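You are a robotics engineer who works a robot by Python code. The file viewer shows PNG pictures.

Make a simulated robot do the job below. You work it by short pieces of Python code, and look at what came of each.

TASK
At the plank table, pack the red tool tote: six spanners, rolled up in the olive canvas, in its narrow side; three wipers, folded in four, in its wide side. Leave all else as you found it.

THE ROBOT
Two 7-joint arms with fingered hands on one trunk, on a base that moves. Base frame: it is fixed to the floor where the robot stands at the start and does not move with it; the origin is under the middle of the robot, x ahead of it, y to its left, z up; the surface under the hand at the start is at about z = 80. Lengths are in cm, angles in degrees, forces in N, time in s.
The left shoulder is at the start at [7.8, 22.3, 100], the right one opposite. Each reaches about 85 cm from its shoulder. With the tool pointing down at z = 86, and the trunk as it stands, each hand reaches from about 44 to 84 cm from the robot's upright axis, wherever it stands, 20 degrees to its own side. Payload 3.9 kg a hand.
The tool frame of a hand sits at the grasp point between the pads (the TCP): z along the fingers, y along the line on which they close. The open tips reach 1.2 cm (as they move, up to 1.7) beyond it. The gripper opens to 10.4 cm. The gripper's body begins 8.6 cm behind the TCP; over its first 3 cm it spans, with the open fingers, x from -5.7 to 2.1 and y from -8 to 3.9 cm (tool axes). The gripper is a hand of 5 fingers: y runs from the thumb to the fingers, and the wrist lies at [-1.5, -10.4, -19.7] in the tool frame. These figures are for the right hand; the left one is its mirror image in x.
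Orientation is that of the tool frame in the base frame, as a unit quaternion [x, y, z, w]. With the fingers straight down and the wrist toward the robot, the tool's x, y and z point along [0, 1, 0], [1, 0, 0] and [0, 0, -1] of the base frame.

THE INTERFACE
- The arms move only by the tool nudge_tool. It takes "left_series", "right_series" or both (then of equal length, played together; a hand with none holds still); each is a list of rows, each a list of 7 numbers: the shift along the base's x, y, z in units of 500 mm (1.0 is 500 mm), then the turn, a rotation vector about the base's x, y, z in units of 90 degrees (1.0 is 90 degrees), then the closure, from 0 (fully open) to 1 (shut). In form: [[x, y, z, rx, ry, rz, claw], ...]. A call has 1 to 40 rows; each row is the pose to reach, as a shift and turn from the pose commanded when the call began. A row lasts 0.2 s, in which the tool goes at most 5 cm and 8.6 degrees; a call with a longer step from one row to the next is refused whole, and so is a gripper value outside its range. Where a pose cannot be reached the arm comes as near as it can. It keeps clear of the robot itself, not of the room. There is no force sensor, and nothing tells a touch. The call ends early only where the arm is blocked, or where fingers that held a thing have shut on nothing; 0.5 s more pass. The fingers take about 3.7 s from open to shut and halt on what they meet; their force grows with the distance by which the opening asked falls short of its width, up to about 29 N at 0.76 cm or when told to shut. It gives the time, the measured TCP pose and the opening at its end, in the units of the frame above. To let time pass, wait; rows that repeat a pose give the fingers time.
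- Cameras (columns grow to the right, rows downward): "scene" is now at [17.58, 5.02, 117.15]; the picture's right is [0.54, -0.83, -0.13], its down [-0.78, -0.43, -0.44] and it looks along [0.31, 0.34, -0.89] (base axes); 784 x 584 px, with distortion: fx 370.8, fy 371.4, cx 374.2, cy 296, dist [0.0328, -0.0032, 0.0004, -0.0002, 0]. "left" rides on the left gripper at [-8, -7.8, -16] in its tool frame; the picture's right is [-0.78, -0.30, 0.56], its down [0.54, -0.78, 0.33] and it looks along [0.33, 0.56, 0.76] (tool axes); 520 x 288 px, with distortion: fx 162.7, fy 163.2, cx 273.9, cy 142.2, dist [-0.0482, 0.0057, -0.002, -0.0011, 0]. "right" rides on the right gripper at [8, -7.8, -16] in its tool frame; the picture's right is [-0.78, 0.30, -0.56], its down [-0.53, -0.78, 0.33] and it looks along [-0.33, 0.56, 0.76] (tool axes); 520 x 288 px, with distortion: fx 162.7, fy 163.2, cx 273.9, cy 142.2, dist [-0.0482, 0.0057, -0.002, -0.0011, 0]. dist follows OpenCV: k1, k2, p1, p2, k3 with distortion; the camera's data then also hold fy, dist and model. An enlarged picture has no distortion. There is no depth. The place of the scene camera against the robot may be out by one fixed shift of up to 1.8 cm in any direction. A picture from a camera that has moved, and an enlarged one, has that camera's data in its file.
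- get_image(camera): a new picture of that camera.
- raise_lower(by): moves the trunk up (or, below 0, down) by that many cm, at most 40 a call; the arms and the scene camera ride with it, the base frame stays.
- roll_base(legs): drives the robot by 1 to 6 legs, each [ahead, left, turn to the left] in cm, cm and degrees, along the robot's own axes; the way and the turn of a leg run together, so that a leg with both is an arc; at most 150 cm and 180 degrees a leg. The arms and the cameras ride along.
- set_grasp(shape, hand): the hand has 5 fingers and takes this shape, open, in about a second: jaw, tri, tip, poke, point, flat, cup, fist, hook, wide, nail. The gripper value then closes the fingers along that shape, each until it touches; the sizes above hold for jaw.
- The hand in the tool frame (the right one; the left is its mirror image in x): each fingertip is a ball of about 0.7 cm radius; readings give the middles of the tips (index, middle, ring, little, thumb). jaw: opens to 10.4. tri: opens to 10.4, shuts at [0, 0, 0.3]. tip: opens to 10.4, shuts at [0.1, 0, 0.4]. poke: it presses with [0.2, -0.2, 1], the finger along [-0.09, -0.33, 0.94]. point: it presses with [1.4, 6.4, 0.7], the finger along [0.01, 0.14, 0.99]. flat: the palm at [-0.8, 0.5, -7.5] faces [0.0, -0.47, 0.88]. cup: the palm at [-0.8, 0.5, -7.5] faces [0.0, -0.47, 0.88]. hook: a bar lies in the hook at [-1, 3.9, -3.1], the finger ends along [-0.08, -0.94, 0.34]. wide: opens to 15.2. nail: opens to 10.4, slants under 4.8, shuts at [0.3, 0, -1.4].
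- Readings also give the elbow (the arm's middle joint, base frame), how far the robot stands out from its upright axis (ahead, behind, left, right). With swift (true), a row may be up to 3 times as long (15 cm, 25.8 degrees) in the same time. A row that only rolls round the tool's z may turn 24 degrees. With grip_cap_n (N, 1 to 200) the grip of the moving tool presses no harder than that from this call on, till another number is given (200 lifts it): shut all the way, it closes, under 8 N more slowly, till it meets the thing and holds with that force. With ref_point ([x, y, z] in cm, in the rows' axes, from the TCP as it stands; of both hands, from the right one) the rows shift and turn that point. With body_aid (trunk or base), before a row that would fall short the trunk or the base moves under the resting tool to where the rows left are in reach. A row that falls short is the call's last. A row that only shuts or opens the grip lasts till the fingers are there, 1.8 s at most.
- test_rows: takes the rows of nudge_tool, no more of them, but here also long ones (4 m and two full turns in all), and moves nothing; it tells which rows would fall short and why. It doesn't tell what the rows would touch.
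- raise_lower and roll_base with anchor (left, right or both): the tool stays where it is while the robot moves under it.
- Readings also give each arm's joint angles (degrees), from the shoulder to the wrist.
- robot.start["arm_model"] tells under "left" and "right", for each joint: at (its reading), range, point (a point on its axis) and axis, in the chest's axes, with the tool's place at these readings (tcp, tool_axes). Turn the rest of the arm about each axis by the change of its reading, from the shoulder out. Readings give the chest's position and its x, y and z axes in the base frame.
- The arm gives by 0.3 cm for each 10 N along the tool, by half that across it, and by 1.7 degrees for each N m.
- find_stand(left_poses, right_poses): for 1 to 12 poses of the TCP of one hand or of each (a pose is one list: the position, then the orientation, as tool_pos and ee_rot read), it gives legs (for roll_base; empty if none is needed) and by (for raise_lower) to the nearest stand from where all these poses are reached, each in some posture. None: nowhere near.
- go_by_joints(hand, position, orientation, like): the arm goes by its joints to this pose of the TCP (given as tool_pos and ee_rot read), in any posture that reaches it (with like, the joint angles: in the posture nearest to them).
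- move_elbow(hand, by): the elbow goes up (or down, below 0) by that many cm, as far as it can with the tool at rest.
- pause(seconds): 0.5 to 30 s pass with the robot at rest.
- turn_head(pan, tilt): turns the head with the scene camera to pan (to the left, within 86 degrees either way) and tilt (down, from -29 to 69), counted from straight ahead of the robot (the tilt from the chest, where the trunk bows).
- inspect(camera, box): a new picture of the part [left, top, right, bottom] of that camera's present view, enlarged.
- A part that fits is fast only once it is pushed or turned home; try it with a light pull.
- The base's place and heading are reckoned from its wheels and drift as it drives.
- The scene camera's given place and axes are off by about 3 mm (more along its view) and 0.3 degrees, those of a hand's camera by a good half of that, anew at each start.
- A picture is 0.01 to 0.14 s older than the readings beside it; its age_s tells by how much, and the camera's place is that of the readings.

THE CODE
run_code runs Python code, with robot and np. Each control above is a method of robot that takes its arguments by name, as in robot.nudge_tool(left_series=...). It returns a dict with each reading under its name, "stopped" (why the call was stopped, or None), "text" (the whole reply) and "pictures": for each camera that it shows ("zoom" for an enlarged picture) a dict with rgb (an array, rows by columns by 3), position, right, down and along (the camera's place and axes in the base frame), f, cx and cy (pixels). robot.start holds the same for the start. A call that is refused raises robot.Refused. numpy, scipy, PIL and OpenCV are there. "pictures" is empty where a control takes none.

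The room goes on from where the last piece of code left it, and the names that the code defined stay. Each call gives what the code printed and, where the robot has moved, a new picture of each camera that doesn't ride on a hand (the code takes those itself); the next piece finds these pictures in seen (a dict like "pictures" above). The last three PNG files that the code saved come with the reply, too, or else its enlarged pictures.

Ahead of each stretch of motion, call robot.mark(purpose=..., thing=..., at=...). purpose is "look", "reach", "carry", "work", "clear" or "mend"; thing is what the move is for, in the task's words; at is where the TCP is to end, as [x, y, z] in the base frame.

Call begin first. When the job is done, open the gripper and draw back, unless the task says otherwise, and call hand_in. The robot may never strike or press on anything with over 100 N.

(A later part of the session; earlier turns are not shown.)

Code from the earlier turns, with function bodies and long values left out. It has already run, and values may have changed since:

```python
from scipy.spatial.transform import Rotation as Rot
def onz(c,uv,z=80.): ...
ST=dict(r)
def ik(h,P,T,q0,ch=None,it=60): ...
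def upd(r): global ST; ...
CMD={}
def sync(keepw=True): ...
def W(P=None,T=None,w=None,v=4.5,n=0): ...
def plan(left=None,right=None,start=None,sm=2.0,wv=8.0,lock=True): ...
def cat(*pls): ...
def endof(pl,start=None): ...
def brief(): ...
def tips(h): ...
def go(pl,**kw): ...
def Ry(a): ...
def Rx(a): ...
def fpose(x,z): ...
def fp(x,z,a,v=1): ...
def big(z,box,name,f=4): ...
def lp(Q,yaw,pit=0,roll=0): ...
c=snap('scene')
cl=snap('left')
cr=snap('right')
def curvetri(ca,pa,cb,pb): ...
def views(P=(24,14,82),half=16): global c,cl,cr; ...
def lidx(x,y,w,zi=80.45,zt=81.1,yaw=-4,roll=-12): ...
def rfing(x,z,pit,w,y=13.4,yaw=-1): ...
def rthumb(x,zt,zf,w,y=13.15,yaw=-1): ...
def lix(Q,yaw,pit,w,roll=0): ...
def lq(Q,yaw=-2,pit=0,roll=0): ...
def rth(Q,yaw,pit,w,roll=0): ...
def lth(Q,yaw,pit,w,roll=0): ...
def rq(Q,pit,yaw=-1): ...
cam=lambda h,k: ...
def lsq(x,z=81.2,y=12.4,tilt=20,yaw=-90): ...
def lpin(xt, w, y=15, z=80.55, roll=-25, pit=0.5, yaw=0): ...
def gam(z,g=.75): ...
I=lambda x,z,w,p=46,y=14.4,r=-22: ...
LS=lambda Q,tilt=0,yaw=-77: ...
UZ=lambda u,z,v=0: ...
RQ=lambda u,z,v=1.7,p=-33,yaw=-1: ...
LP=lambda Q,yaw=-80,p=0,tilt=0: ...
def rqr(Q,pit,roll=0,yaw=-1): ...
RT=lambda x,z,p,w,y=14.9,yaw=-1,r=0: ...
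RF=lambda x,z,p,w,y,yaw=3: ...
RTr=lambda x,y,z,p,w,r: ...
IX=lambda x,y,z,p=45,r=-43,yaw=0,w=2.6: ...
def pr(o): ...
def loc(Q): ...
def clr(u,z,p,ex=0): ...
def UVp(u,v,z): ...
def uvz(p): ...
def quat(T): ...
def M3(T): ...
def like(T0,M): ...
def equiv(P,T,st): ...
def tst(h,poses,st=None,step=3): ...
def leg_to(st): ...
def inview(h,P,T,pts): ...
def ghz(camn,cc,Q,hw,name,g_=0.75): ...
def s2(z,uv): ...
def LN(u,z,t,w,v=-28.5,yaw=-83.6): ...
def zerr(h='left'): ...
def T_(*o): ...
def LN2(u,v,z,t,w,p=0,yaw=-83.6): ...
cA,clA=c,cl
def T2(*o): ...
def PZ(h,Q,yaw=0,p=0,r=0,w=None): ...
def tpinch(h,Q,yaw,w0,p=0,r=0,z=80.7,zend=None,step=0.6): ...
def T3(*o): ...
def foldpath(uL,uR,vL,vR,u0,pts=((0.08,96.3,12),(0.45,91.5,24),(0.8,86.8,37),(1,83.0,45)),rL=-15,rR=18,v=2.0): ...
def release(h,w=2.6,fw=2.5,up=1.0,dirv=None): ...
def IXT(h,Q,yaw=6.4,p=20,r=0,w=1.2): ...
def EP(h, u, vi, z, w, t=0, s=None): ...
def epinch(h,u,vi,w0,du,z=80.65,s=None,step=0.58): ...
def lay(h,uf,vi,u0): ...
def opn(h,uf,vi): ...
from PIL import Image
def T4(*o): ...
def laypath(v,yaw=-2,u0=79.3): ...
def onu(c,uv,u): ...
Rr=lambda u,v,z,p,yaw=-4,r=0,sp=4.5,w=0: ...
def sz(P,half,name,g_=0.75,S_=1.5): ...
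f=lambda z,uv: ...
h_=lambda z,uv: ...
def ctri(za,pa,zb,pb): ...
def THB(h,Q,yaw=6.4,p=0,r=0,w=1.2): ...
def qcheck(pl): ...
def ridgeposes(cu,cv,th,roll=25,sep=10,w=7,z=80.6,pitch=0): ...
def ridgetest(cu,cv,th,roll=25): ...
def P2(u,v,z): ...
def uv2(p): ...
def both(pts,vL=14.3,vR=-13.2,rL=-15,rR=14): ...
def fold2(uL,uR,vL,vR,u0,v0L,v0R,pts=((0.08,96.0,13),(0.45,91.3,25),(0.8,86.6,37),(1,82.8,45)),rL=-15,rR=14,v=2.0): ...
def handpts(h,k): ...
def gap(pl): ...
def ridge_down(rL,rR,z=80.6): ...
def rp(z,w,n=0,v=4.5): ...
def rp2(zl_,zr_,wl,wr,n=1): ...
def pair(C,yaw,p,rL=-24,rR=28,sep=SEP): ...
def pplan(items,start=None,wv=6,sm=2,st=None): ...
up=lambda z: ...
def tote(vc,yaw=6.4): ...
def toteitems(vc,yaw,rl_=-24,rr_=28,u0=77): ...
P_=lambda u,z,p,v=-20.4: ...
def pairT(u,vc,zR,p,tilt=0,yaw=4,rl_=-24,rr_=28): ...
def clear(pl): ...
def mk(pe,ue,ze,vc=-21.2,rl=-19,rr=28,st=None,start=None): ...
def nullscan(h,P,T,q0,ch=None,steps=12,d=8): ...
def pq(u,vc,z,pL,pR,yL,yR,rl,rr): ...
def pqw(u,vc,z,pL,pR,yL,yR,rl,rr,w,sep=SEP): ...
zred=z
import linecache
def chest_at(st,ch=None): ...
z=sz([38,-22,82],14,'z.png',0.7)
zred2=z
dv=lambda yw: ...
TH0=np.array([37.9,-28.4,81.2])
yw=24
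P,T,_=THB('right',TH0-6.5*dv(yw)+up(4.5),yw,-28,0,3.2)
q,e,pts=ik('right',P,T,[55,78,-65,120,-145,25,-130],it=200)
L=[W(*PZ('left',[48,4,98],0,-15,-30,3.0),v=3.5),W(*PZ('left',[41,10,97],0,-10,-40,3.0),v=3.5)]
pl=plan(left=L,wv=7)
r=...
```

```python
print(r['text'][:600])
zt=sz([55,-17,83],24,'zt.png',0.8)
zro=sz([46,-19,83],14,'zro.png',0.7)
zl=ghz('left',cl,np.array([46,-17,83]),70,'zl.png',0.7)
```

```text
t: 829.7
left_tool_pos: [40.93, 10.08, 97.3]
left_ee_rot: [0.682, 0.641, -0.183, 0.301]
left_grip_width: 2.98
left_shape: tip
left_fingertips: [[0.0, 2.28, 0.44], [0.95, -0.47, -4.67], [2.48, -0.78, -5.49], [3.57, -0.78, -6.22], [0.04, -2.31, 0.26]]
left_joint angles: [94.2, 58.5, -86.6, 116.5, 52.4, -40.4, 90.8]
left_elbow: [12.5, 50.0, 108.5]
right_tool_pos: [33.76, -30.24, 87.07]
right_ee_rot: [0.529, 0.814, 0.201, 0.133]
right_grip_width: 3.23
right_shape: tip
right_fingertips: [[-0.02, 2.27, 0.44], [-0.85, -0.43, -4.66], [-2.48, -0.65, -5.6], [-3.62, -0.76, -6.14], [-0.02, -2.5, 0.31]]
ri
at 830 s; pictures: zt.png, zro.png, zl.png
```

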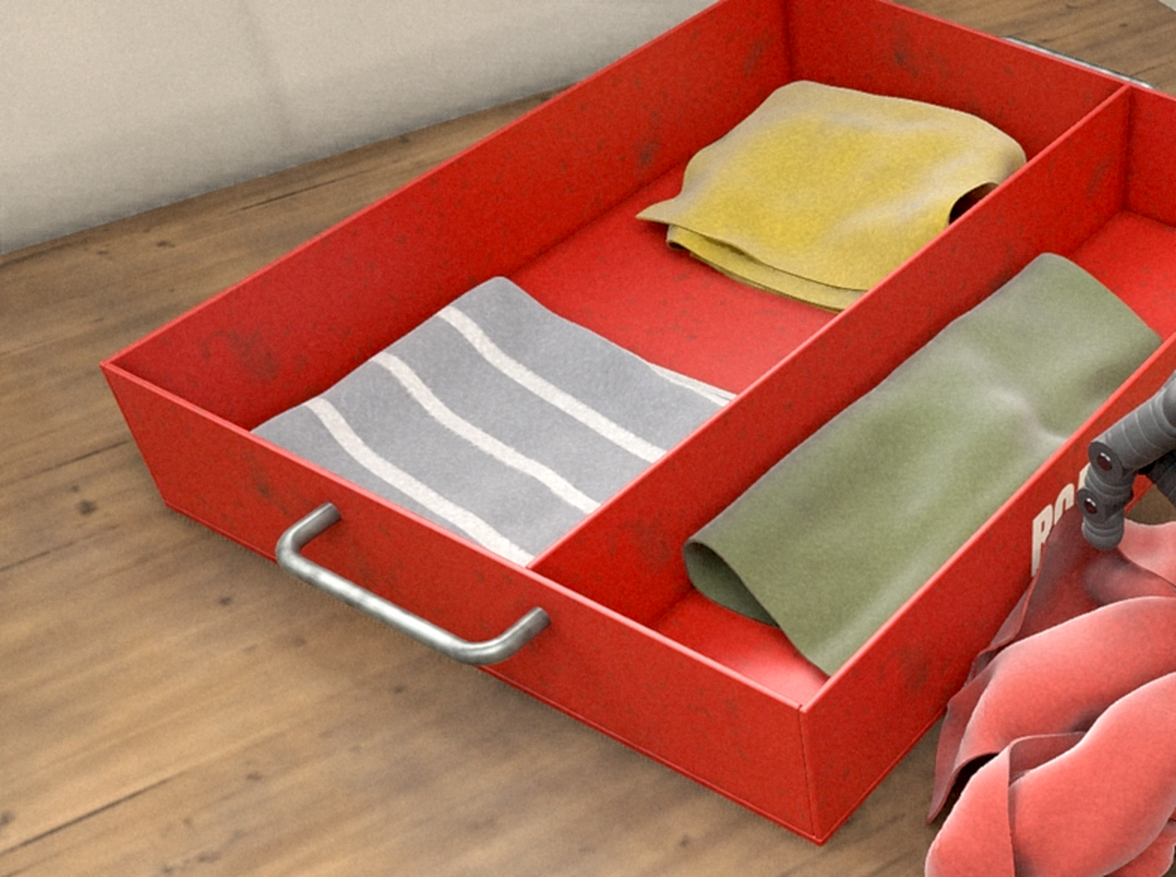

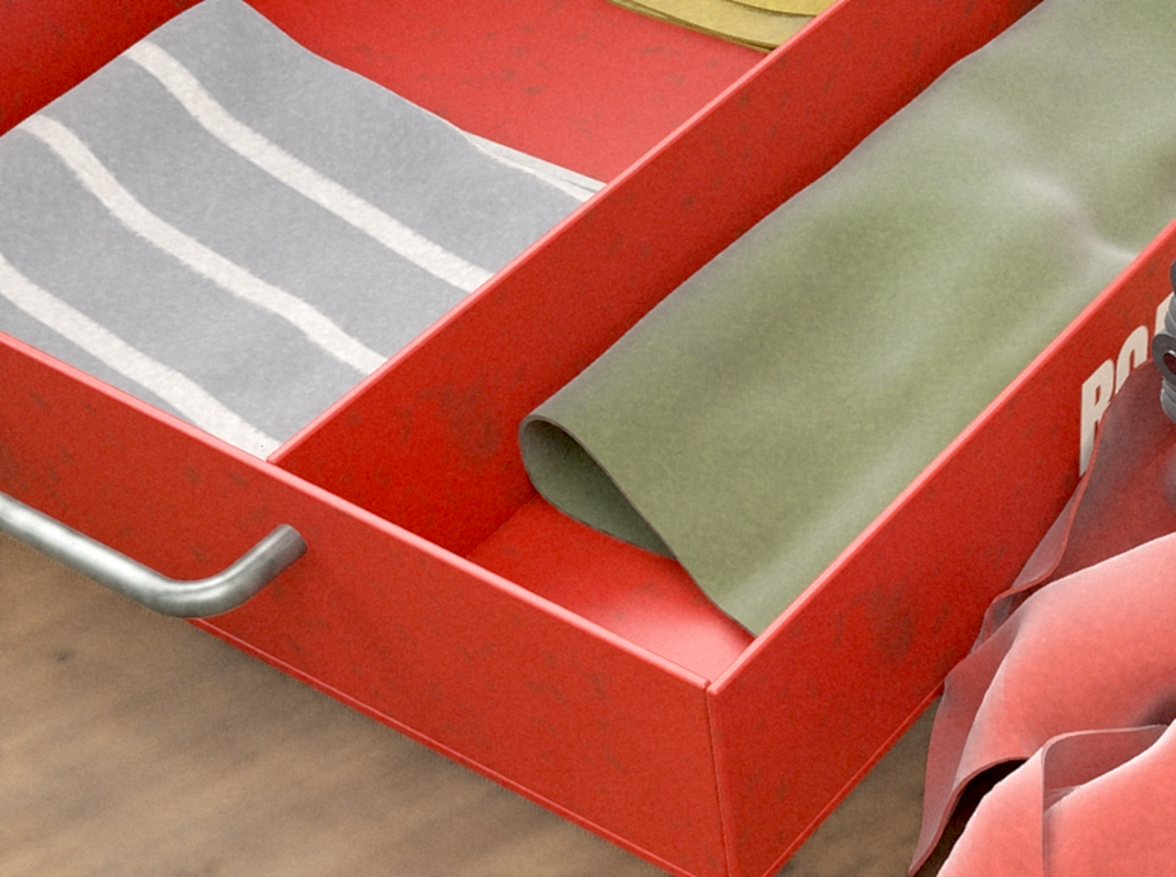

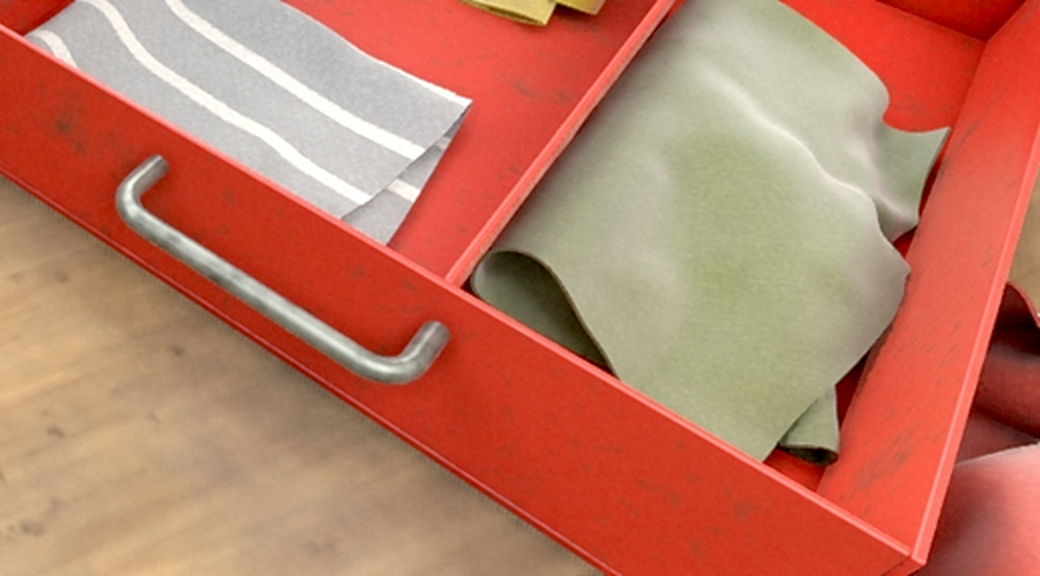

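```python
zt2=sz([60,-42,85],18,'zt2.png',0.8)
for nm,p in dict(FL=(101,364),NL=(803,709),DL=(527,567),DR=(1127,86)).items(): print(nm,uvz(onz(zt,np.array(p)/1.5,86.8)))
for nm,p in dict(FR=(304,113),NR=(429,155)).items(): print(nm,uvz(onz(c,np.array(p),86.8)))
print('NL',T3(f(zt,(803,709)),h_(zl,(915,566))),'DL',T3(f(zt,(527,567)),h_(zl,(452,283))))
print('handle',T3(f(zt,(283,555)),h_(zl,(125,200))),T3(f(zt,(480,654)),h_(zl,(392,372))),T3(f(zt,(329,513)),h_(zl,(155,165))),T3(f(zt,(539,618)),h_(zl,(435,332))))
print('before', [uvz(onz(zred2,np.array(p)/1.5,79.9)).tolist() for p in((0,349),(790,3))])
print('old view', [uvz(onz(cA,np.array(p),86.8)).tolist() for p in((338,305),(550,254),(465,170))])
```

```text
FL [62.56 -8.8  86.8 ]
NL [ 31.87 -20.27  86.8 ]
DL [ 43.07 -16.34  86.8 ]
DR [ 57.44 -55.09  86.8 ]
FR [ 76.85 -47.86  86.8 ]
NR [ 46.39 -59.52  86.8 ]
NL ([31.74, -20.17, 86.81], [0.12, 0.12]) DL ([42.74, -16.22, 87.04], [0.05, 0.05])
handle ([50.45, -10.36, 85.27], [0.09, 0.09]) ([41.64, -13.56, 85.37], [0.01, 0.01]) ([51.56, -12.5, 85.23], [0.02, 0.02]) ([42.26, -16.03, 85.22], [0.01, 0.01])
before [[48.49, -17.19, 79.9], [48.35, -42.09, 79.9]]
old view [[50.16, -10.98, 86.8], [47.81, -52.69, 86.8], [80.59, -53.05, 86.8]]
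at 830 s; pictures: zt2.png
```

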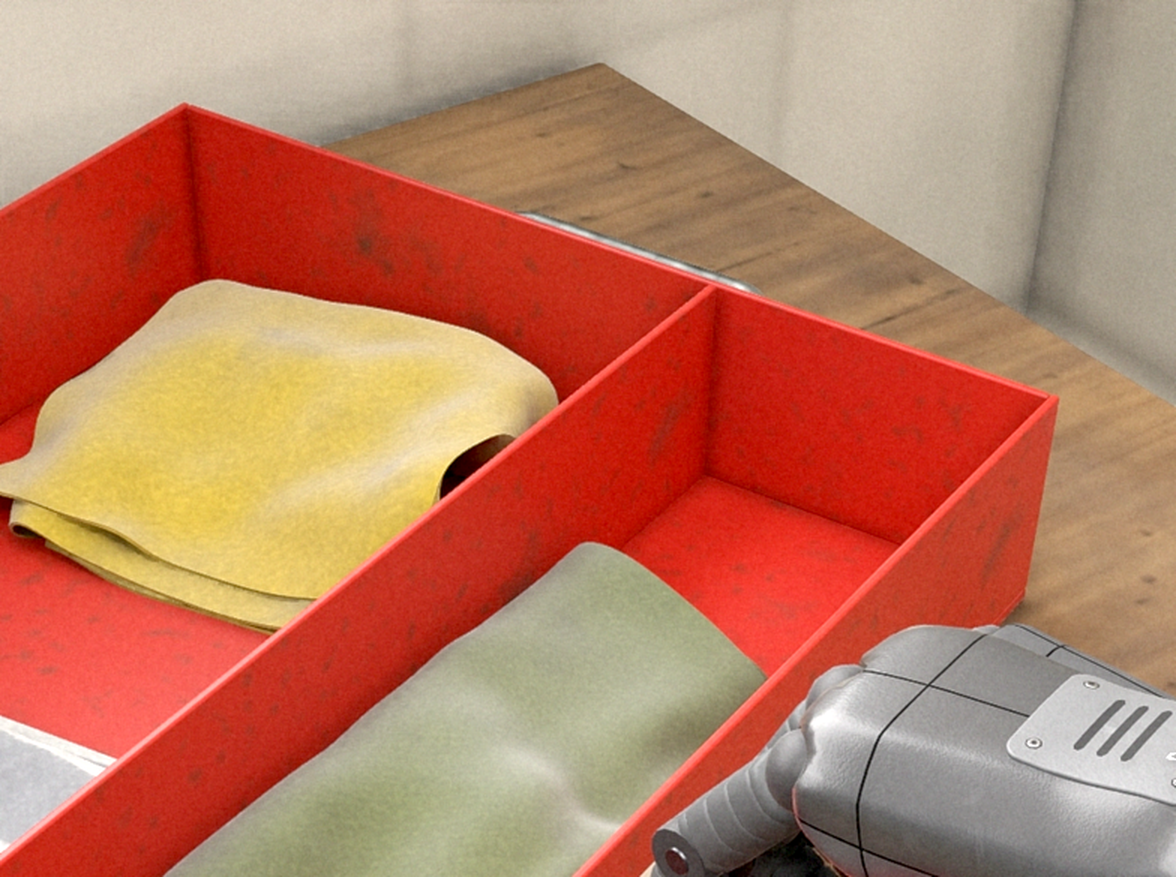

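```python
print('roll top',T3(f(zro,(540,415)),h_(zl,(505,250))))
cur=np.array([(31.8,-20.2),(62.55,-8.8),(76.85,-47.86),(46.39,-59.52),(42.9,-16.28),(57.44,-55.09)])
org=np.array([(48.3,-10.7),(81.2,-10.7),(81.2,-52.4),(48.3,-52.4),(60.35,-10.7),(60.35,-52.4)])
def fit(a,b):
    ca,cb=a.mean(0),b.mean(0); A,B=a-ca,b-cb; th=np.arctan2((A[:,0]*B[:,1]-A[:,1]*B[:,0]).sum(),(A*B).sum())
    R=np.array([[np.cos(th),-np.sin(th)],[np.sin(th),np.cos(th)]]); t=cb-R@ca
    return th,R,t,np.abs(a@R.T+t-b).max()
th,Rm,tt,err=fit(org,cur); piv=np.linalg.solve(np.eye(2)-Rm,tt); print(np.degrees(th),piv,err)
def tpos(p,fr):
    a=th*(1-fr); R=np.array([[np.cos(a),-np.sin(a)],[np.sin(a),np.cos(a)]]); return piv+R@(np.array(p)-piv)
gp=(60.35,-21.0)
def LG(fr,z,w,yaw=None,p=-18,r=-25):
    q=tpos(gp,fr); return PZ('left',UVp(q[0],q[1],z),(16-12*fr) if yaw is None else yaw,p,r,w)
L=[W(*PZ('left',[46,-8,96],8,-15,-30,2.8),v=4),W(*LG(0,90.5,2.8),v=3),W(*LG(0,85.6,2.8),v=1.3)]
plA=plan(left=L,wv=7)
L2=[W(*LG(fr,85.6,0),v=1.2) for fr in(0,0.25,0.5,0.75,1)]
plB=plan(left=L2,start=endof(plA))
al=cat(plA,plB); print(qcheck(al),gap({'left':al['left'],'right':[CMD['right']]*len(al['left'])}))
print([uvz(LG(fr,85.6,0)[0]).tolist() for fr in(0,1)])
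```

```text
roll top ([44.86, -23.42, 83.04], [0.11, 0.11])
20.426008436454207 [ 66.67 -61.66] 0.20506300081800077
OK [36.6, 34.1, 30.7, 27.4, 24.2, 21.3, 18.7, 15.7, 12.7, 9.9, 7.7, 6.4, 5.4, 4.4, 3.8, 3.6, 3.6, 3.6, 3.6, 3.6, 3.6, 3.7, 4.3, 5.2, 6.3, 7.3, 8.4, 9.5, 10.6, 11.7, 12.8, 13.9, 15.0, 16.1, 17.0, 17.3]
[[46.44, -25.63, 85.9], [60.26, -20.85, 85.9]]
at 830 s; pictures: scene
```

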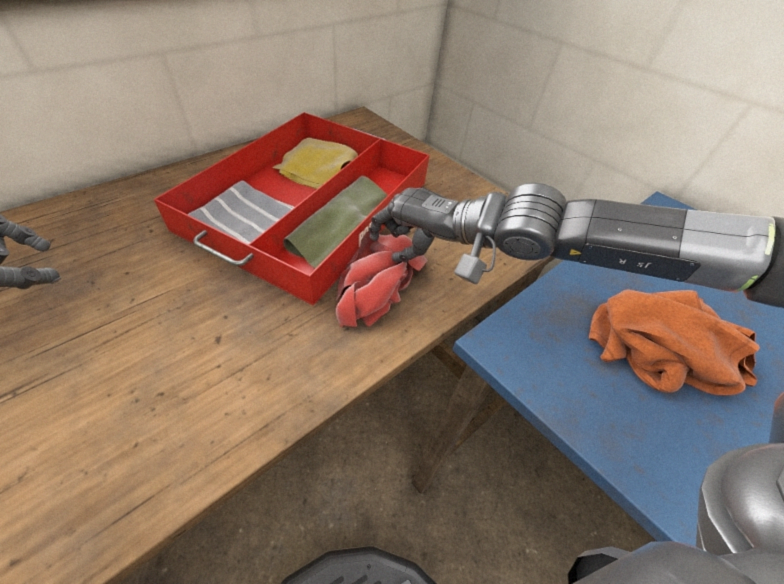

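```python
robot.mark(purpose='mend',thing='red tool tote',at=[float(x) for x in plA['left'][-1][0]])
go(plA); views(); print([uvz(t).tolist() for t in tips('left')[[0,4]]])
zl=ghz('left',cl,CMD['left'][0],60,'zl.png',0.8); zr=ghz('right',cr,CMD['left'][0],50,'zr.png',0.8)
```

```text
t 833.8 rows 16 wall 28
Traceback (most recent call last):
  File "code124", line 6, in views
    c=snap('scene');cl=snap('left');cr=snap('right')
  File "code11", line 8, in snap
    return fix(robot.get_image(camera=cam)['pictures'][cam],cam)
  File "code50", line 31, in fix
    def fix(c,cam='scene'): return corr(c,cam,PC_)
                                   ~~~~^^^^^^^^^^^
  File "code50", line 7, in corr
    c=dict(c);R_=Rm(c);i={'scene':0,'left':6,'right':12}[cam]
                 ~~^^^
TypeError: 'numpy.ndarray' object is not callable
at 834 s; pictures: scene
```

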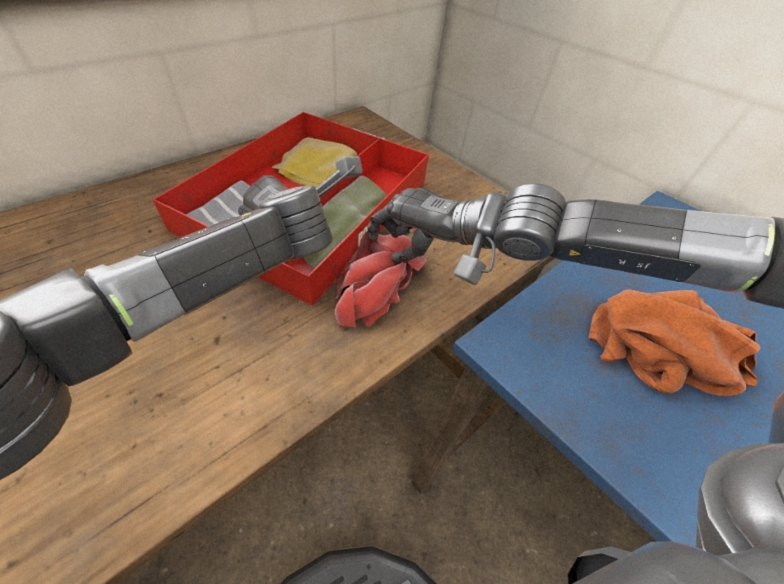

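```python
import re
defs={}
for k in sorted([k for k in linecache.cache if k.startswith('code')],key=lambda k:int(k[4:])):
    s=''.join(linecache.cache[k][2])
    for m in re.finditer(r'^def (\w+)\(|(?:^|;\s*)(\w+)\s*=\s*lambda',s,re.M): defs.setdefault(m.group(1) or m.group(2),[]).append(k)
print([(n,v_) for n,v_ in defs.items() if not callable(globals().get(n))])
print([(n,v_) for n,v_ in defs.items() if len(v_)>1 and int(v_[-1][4:])>408])
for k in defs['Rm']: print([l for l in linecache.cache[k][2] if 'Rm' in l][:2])
```

```text
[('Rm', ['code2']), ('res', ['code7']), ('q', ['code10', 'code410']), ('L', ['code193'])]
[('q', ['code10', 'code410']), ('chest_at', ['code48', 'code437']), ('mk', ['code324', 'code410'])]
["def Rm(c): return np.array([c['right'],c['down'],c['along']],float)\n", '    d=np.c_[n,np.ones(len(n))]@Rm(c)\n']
at 834 s; pictures: none, as the robot has not moved
```

```python
def Rm(c): return np.array([c['right'],c['down'],c['along']],float)
views(); print([uvz(t).tolist() for t in tips('left')[[0,4]]])
zl=ghz('left',cl,CMD['left'][0],60,'zl.png',0.8)
```

```text
[[48.52, -25.41, 86.22], [44.48, -26.0, 84.99]]
at 834 s; pictures: h.png, zl.png
```

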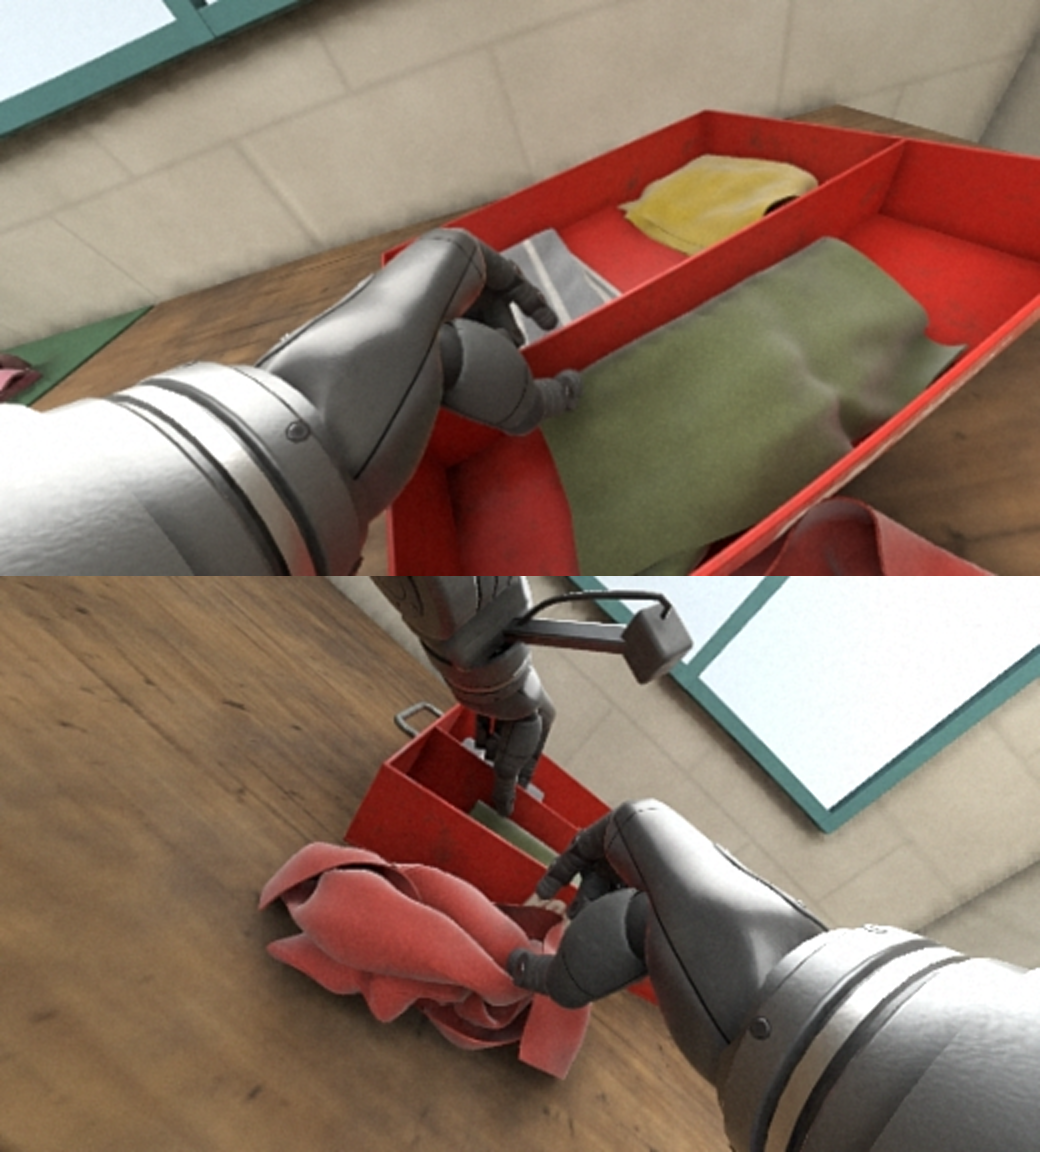

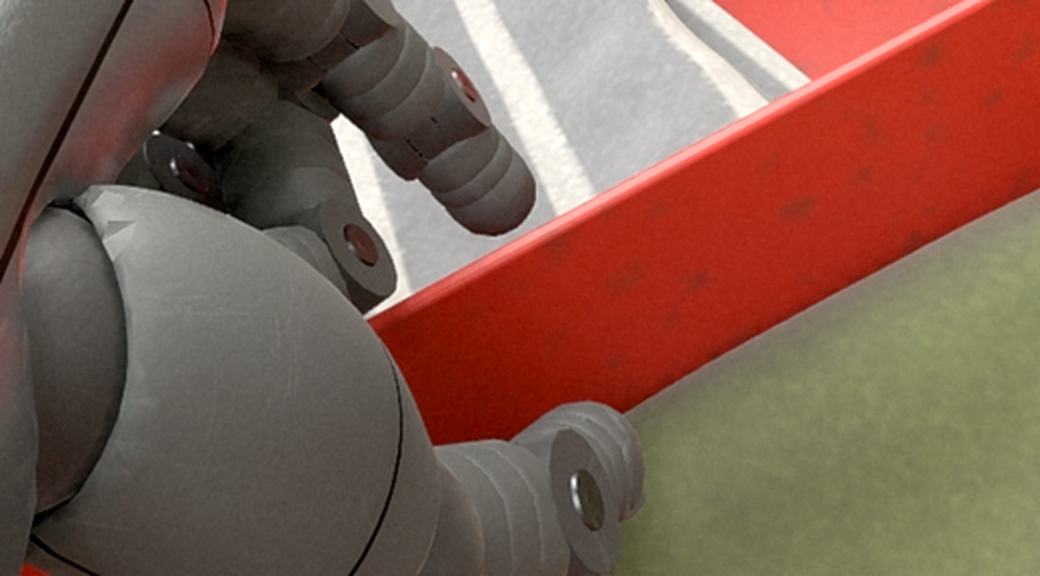

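```python
L=[W(*LG(0,85.25,0),n=5),W(*LG(0,85.25,0),n=2)]+[W(*LG(fr,85.25,0),v=1.0) for fr in(0.2,0.4,0.6)]
pl=plan(left=L,sm=1.5); r=qcheck(pl); print(r)
if r=='OK':
    robot.mark(purpose='mend',thing='red tool tote',at=[float(x) for x in LG(1,85.25,0)[0]])
    go(pl,grip_cap_n=28); views(); brief()
    zt=sz([58,-25,85],34,'zt.png',0.9)
    print('expected',[np.round(tpos(p,0.6),1).tolist() for p in org])
```

```text
OK
t 838.6 rows 18 wall 64
left [56.38, -16.15, 85.71] ypr [  8.32 -17.72 -24.98] w 0.99 q [85.9, -7.5, -91.3, 45.0, 27.9, -46.5, 97.4] elb [22.4, 15.9, 103.2] err [-0.28 -0.2   0.16]
right [33.7, -30.25, 87.01] ypr [ 23.98 -27.92  -0.08] w 3.33 q [62.6, 81.1, -71.2, 116.2, -123.7, 15.3, -155.7] elb [-9.2, -52.1, 105.9] err [-0.06 -0.01 -0.06]
expected [[41.2, -13.8], [73.8, -9.2], [79.7, -50.4], [47.2, -55.1], [53.2, -12.1], [59.1, -53.4]]
at 839 s; pictures: scene, h.png, zt.png
```

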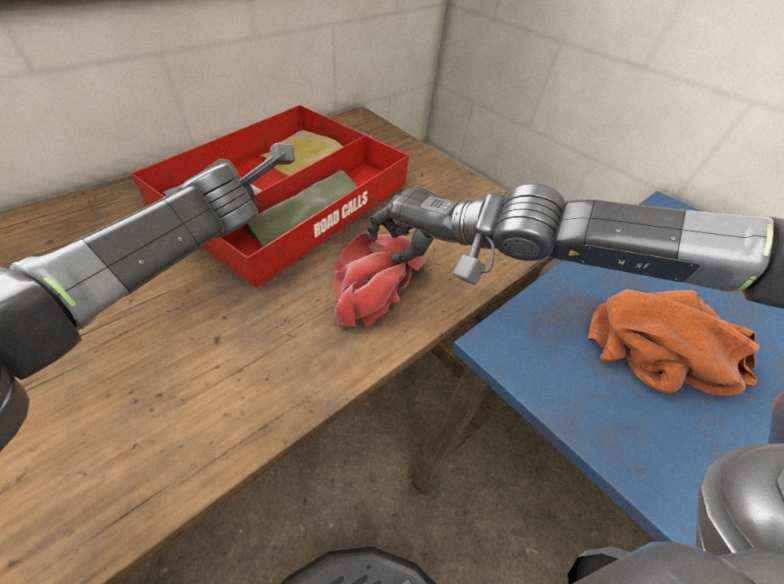

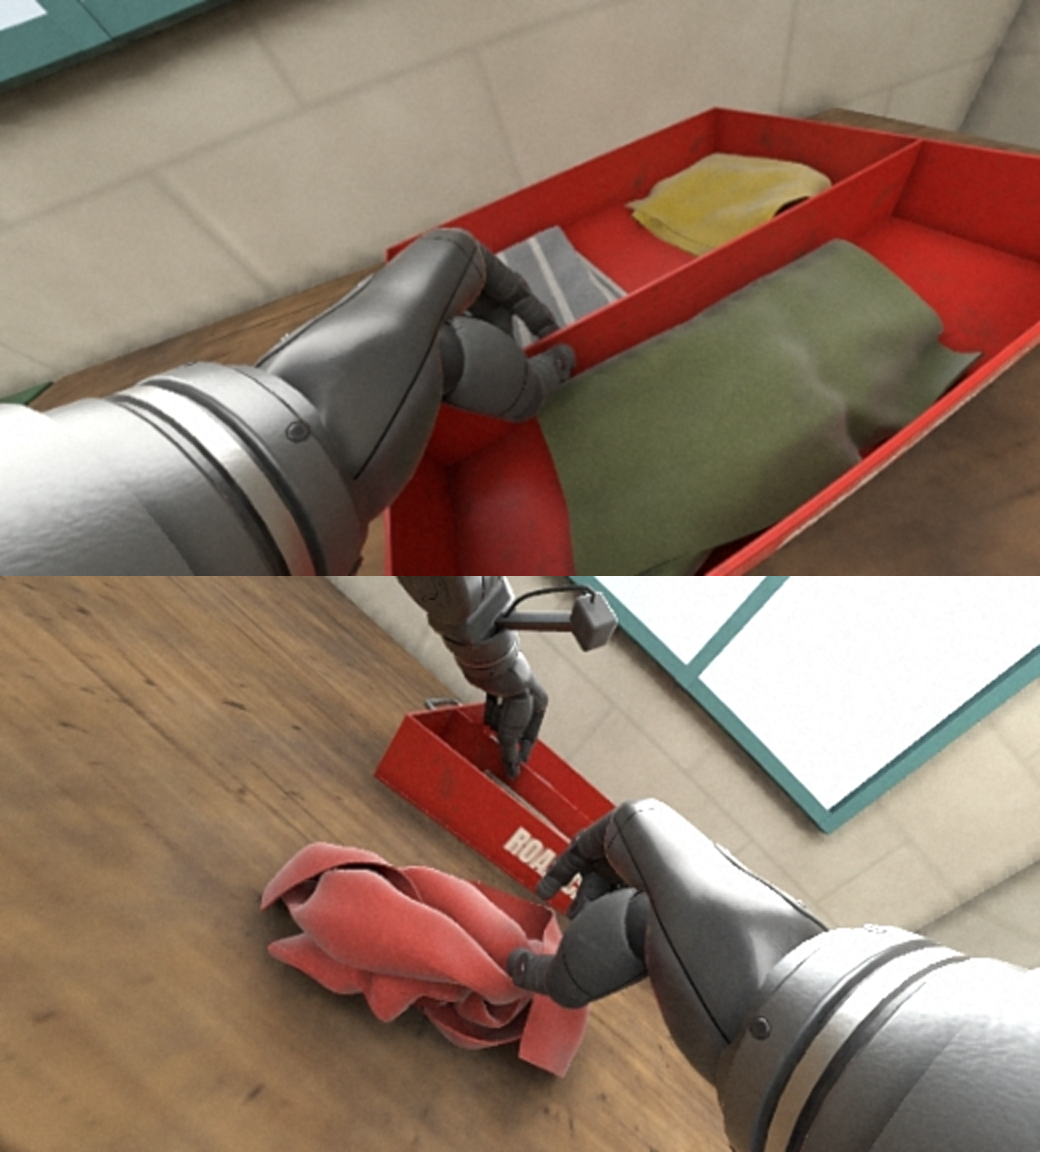

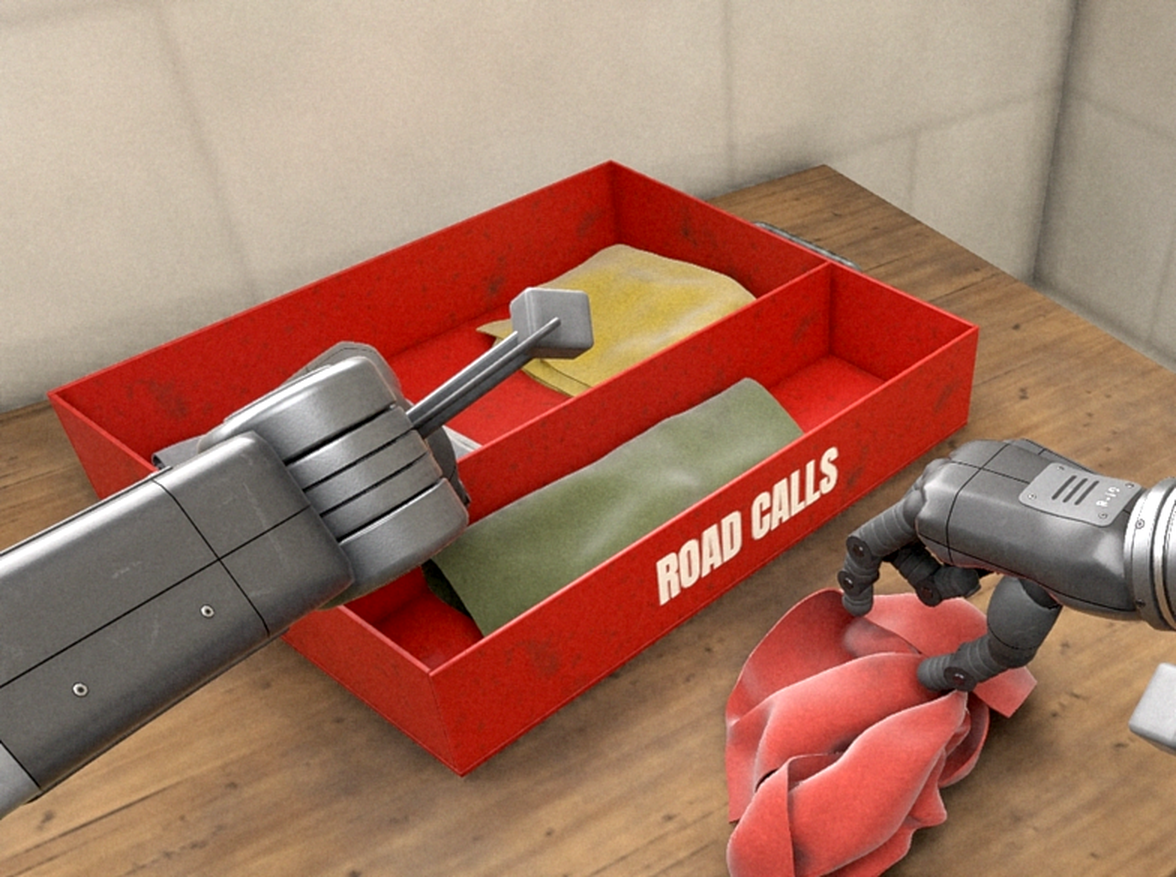

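```python
def totefit(z_,pp):
    idx=dict(NL=0,FL=1,FR=2,NR=3,DL=4,DR=5)
    m=np.array([uvz(onz(z_,np.array(p)/1.5,86.8))[:2] for p in pp.values()]); o=org[[idx[k] for k in pp]]
    a_,R__,t_,e_=fit(o,m); cen=R__@org[:4].mean(0)+t_
    print(np.round(m,1).tolist(),'turn',round(np.degrees(a_),1),'centre off',np.round(cen-org[:4].mean(0),2),'grip pt',np.round(R__@np.array(gp)+t_,2),'err',round(e_,2))
totefit(zt,dict(NL=(430,674),FL=(48,392),FR=(611,160),NR=(978,327),DR=(828,263)))
print(tpos(gp,0.6),np.degrees(th*0.4),tpos(org[:4].mean(0),0.6)-org[:4].mean(0))
```

```text
[[40.5, -14.9], [72.7, -8.5], [81.0, -49.6], [48.7, -56.0], [60.3, -53.2]] turn 11.3 centre off [-4.06 -0.62] grip pt [ 54.31 -22.69] err 0.23
[ 54.64 -22.31] 8.170403374581683 [-4.26 -0.58]
at 839 s; pictures: none, as the robot has not moved
```

```python
m_=np.array([[40.5,-14.9],[72.7,-8.5],[81.0,-49.6],[48.7,-56.0],[60.3,-53.2]]); a1,R1_,t1_,_=fit(org[[0,1,2,3,5]],m_)
g0=R1_@np.array(gp)+t1_; g1=R1_@np.array((60.35,-13.8))+t1_; g2=np.array((60.35+0.3,-13.7)); print(g0,g1)
LQ=lambda g_,w,yaw,r=-21,z=85.3:PZ('left',UVp(g_[0],g_[1],z),yaw,-18,r,w)
L=[W(*LQ(g0,2.2,10,-24),n=3),W(*LQ(g1,2.2,12),v=2.2),W(*LQ(g1,0,12),n=4),W(*LQ(g1,0,12),n=2),W(*LQ((g1+g2)/2+np.array([0,0.15]),0,6),v=1.0),W(*LQ(g2,0,0),v=1.0)]
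pl=plan(left=L,sm=1.2); r=qcheck(pl); print(r)
if r=='OK':
    robot.mark(purpose='mend',thing='red tool tote',at=[float(x) for x in pl['left'][-1][0]])
    go(pl); views(); brief()
    zt=sz([62,-25,85],34,'zt.png',0.9)
```

```text
[ 54.32 -22.69] [ 52.91 -15.63]
OK
t 844.5 rows 23 wall 72
left [61.58, -6.8, 85.59] ypr [  0.02 -17.61 -20.85] w 0.85 q [87.7, 3.1, -92.0, 43.2, 43.8, -33.6, 74.8] elb [23.7, 21.8, 104.1] err [-0.12 -0.07 -0.02]
right [33.76, -30.25, 86.96] ypr [ 23.98 -27.92  -0.08] w 3.33 q [62.6, 81.2, -71.2, 116.2, -123.7, 15.2, -155.7] elb [-9.2, -52.1, 105.9] err [ 0.   -0.01 -0.11]
at 845 s; pictures: scene, h.png, zt.png
```

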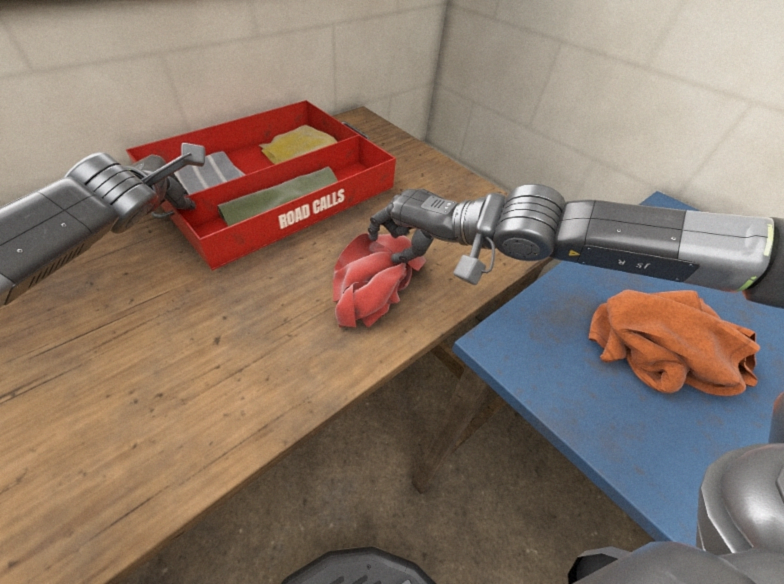

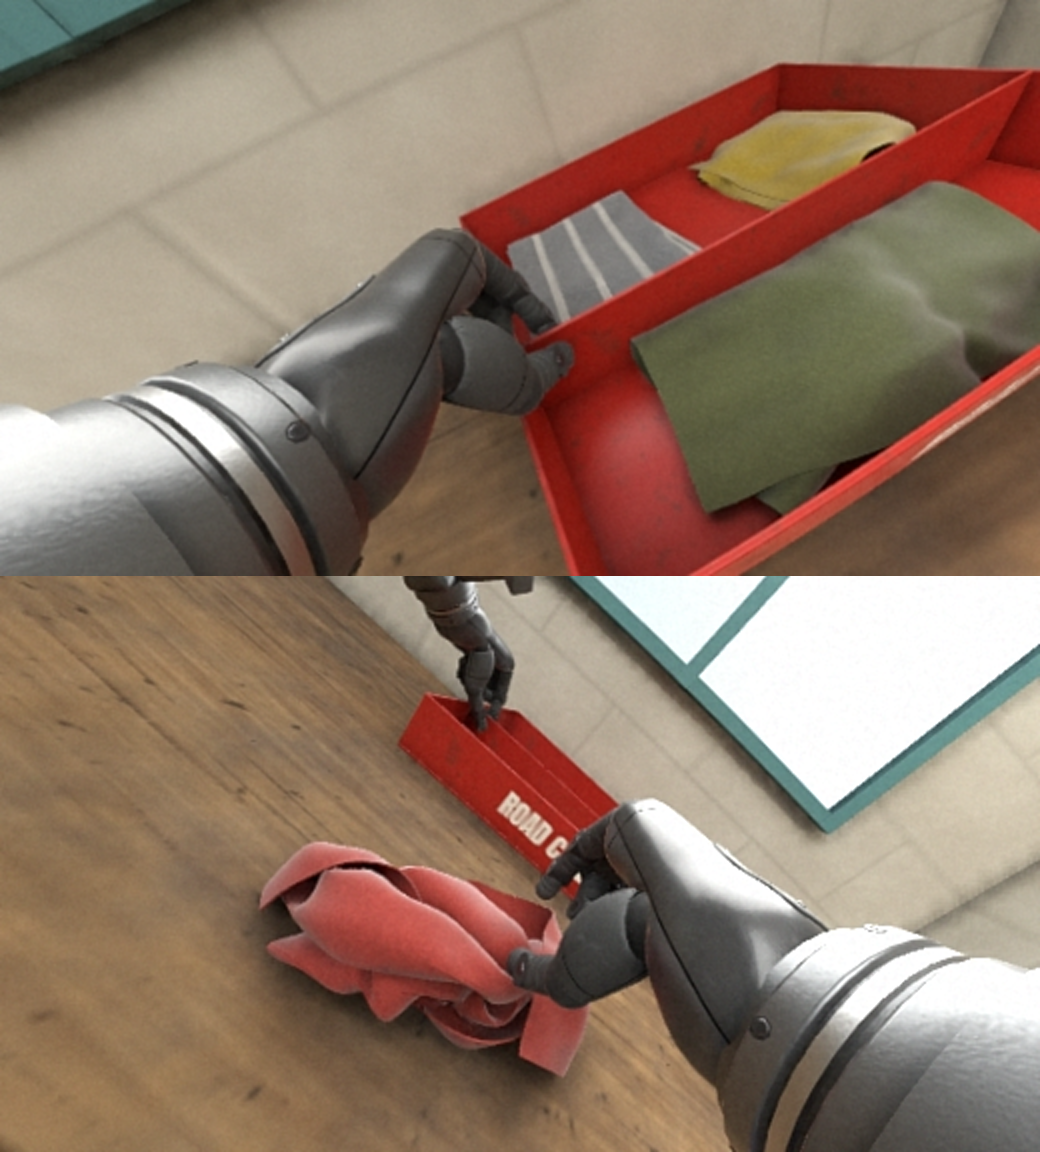

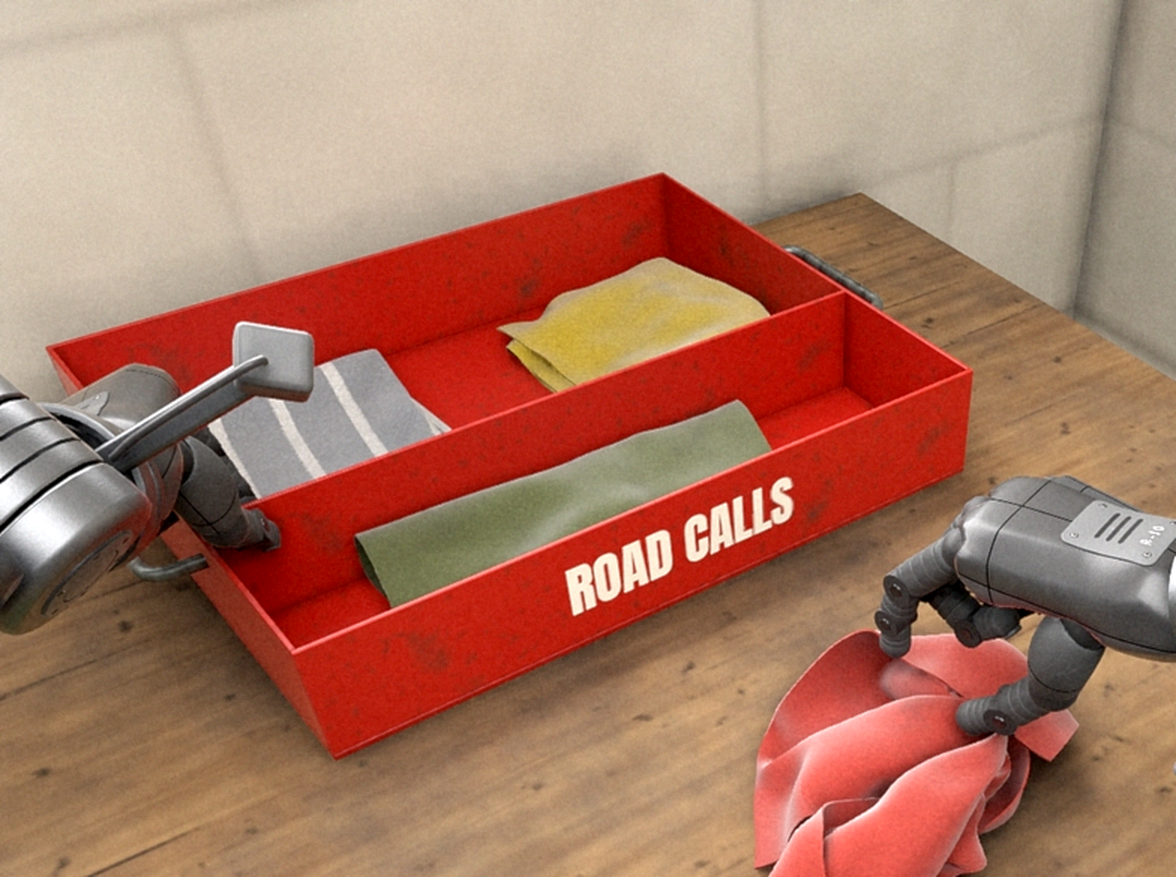

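```python
totefit(zt,dict(NL=(293,652),FL=(46,346),FR=(663,173),NR=(973,372),DR=(844,290)))
z=sz([35,-27,82],9,'z.png',0.7)
zr=ghz('right',cr,np.array([34,-29,82]),50,'zr.png',0.8)
```

```text
[[48.6, -11.0], [81.5, -10.2], [82.2, -52.1], [49.2, -52.8], [61.4, -52.5]] turn 1.1 centre off [0.65 0.02] grip pt [ 60.8  -21.06] err 0.12
at 845 s; pictures: z.png, zr.png
```

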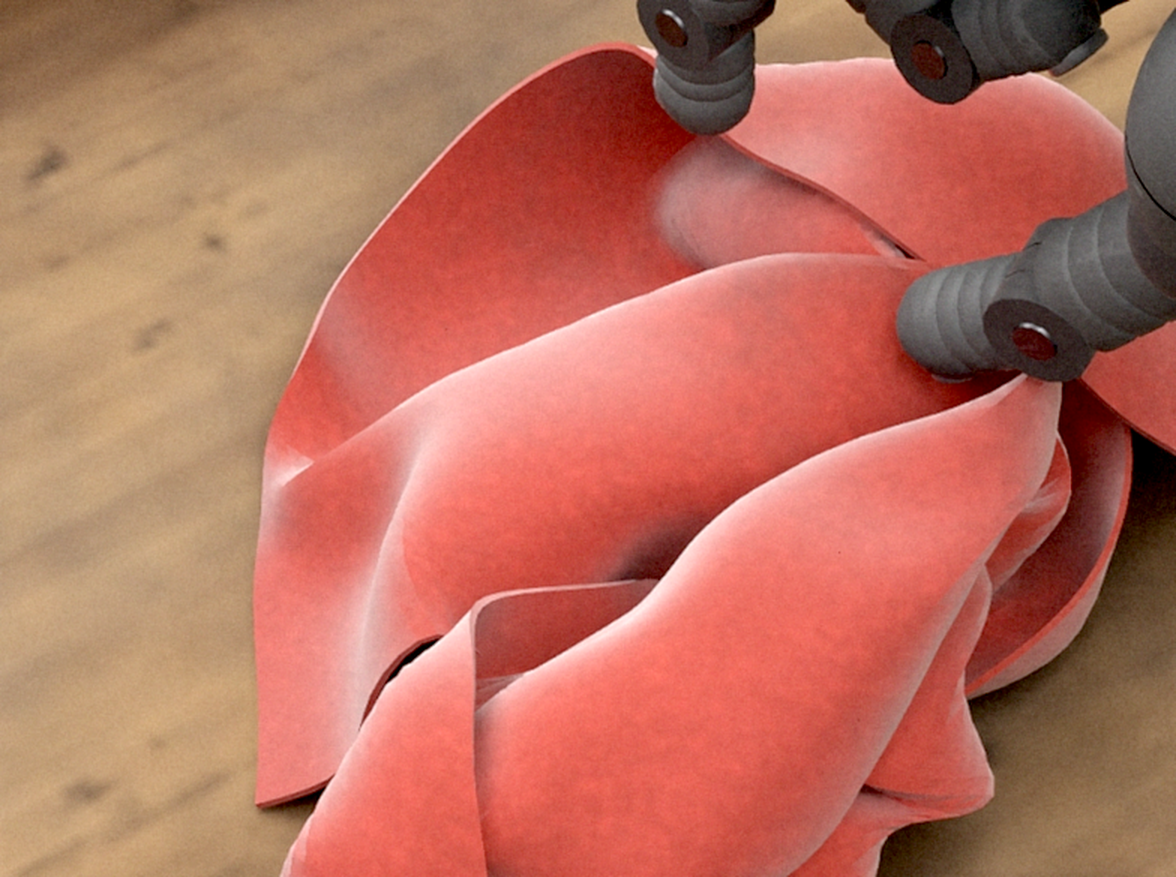

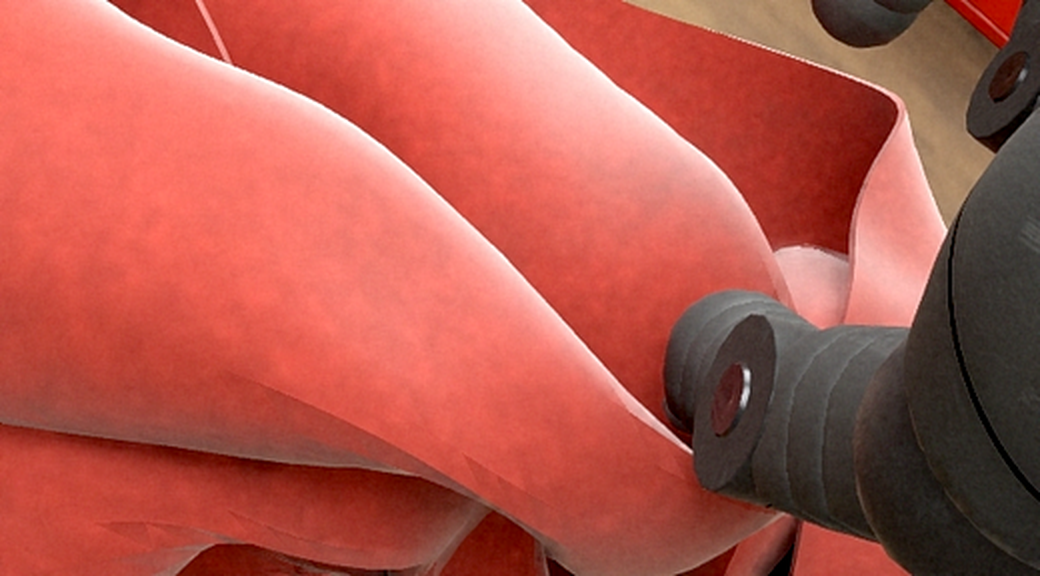

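```python
Q=onz(cr,np.array([272,245]),82); print(Q)
zr=ghz('right',cr,Q+np.array([1,0.5,0]),42,'zr.png',0.7)
z=sz(Q+np.array([1,0.5,0]),6,'z.png',0.7)
```

```text
[ 30.78 -36.37  82.  ]
at 845 s; pictures: zr.png, z.png
```

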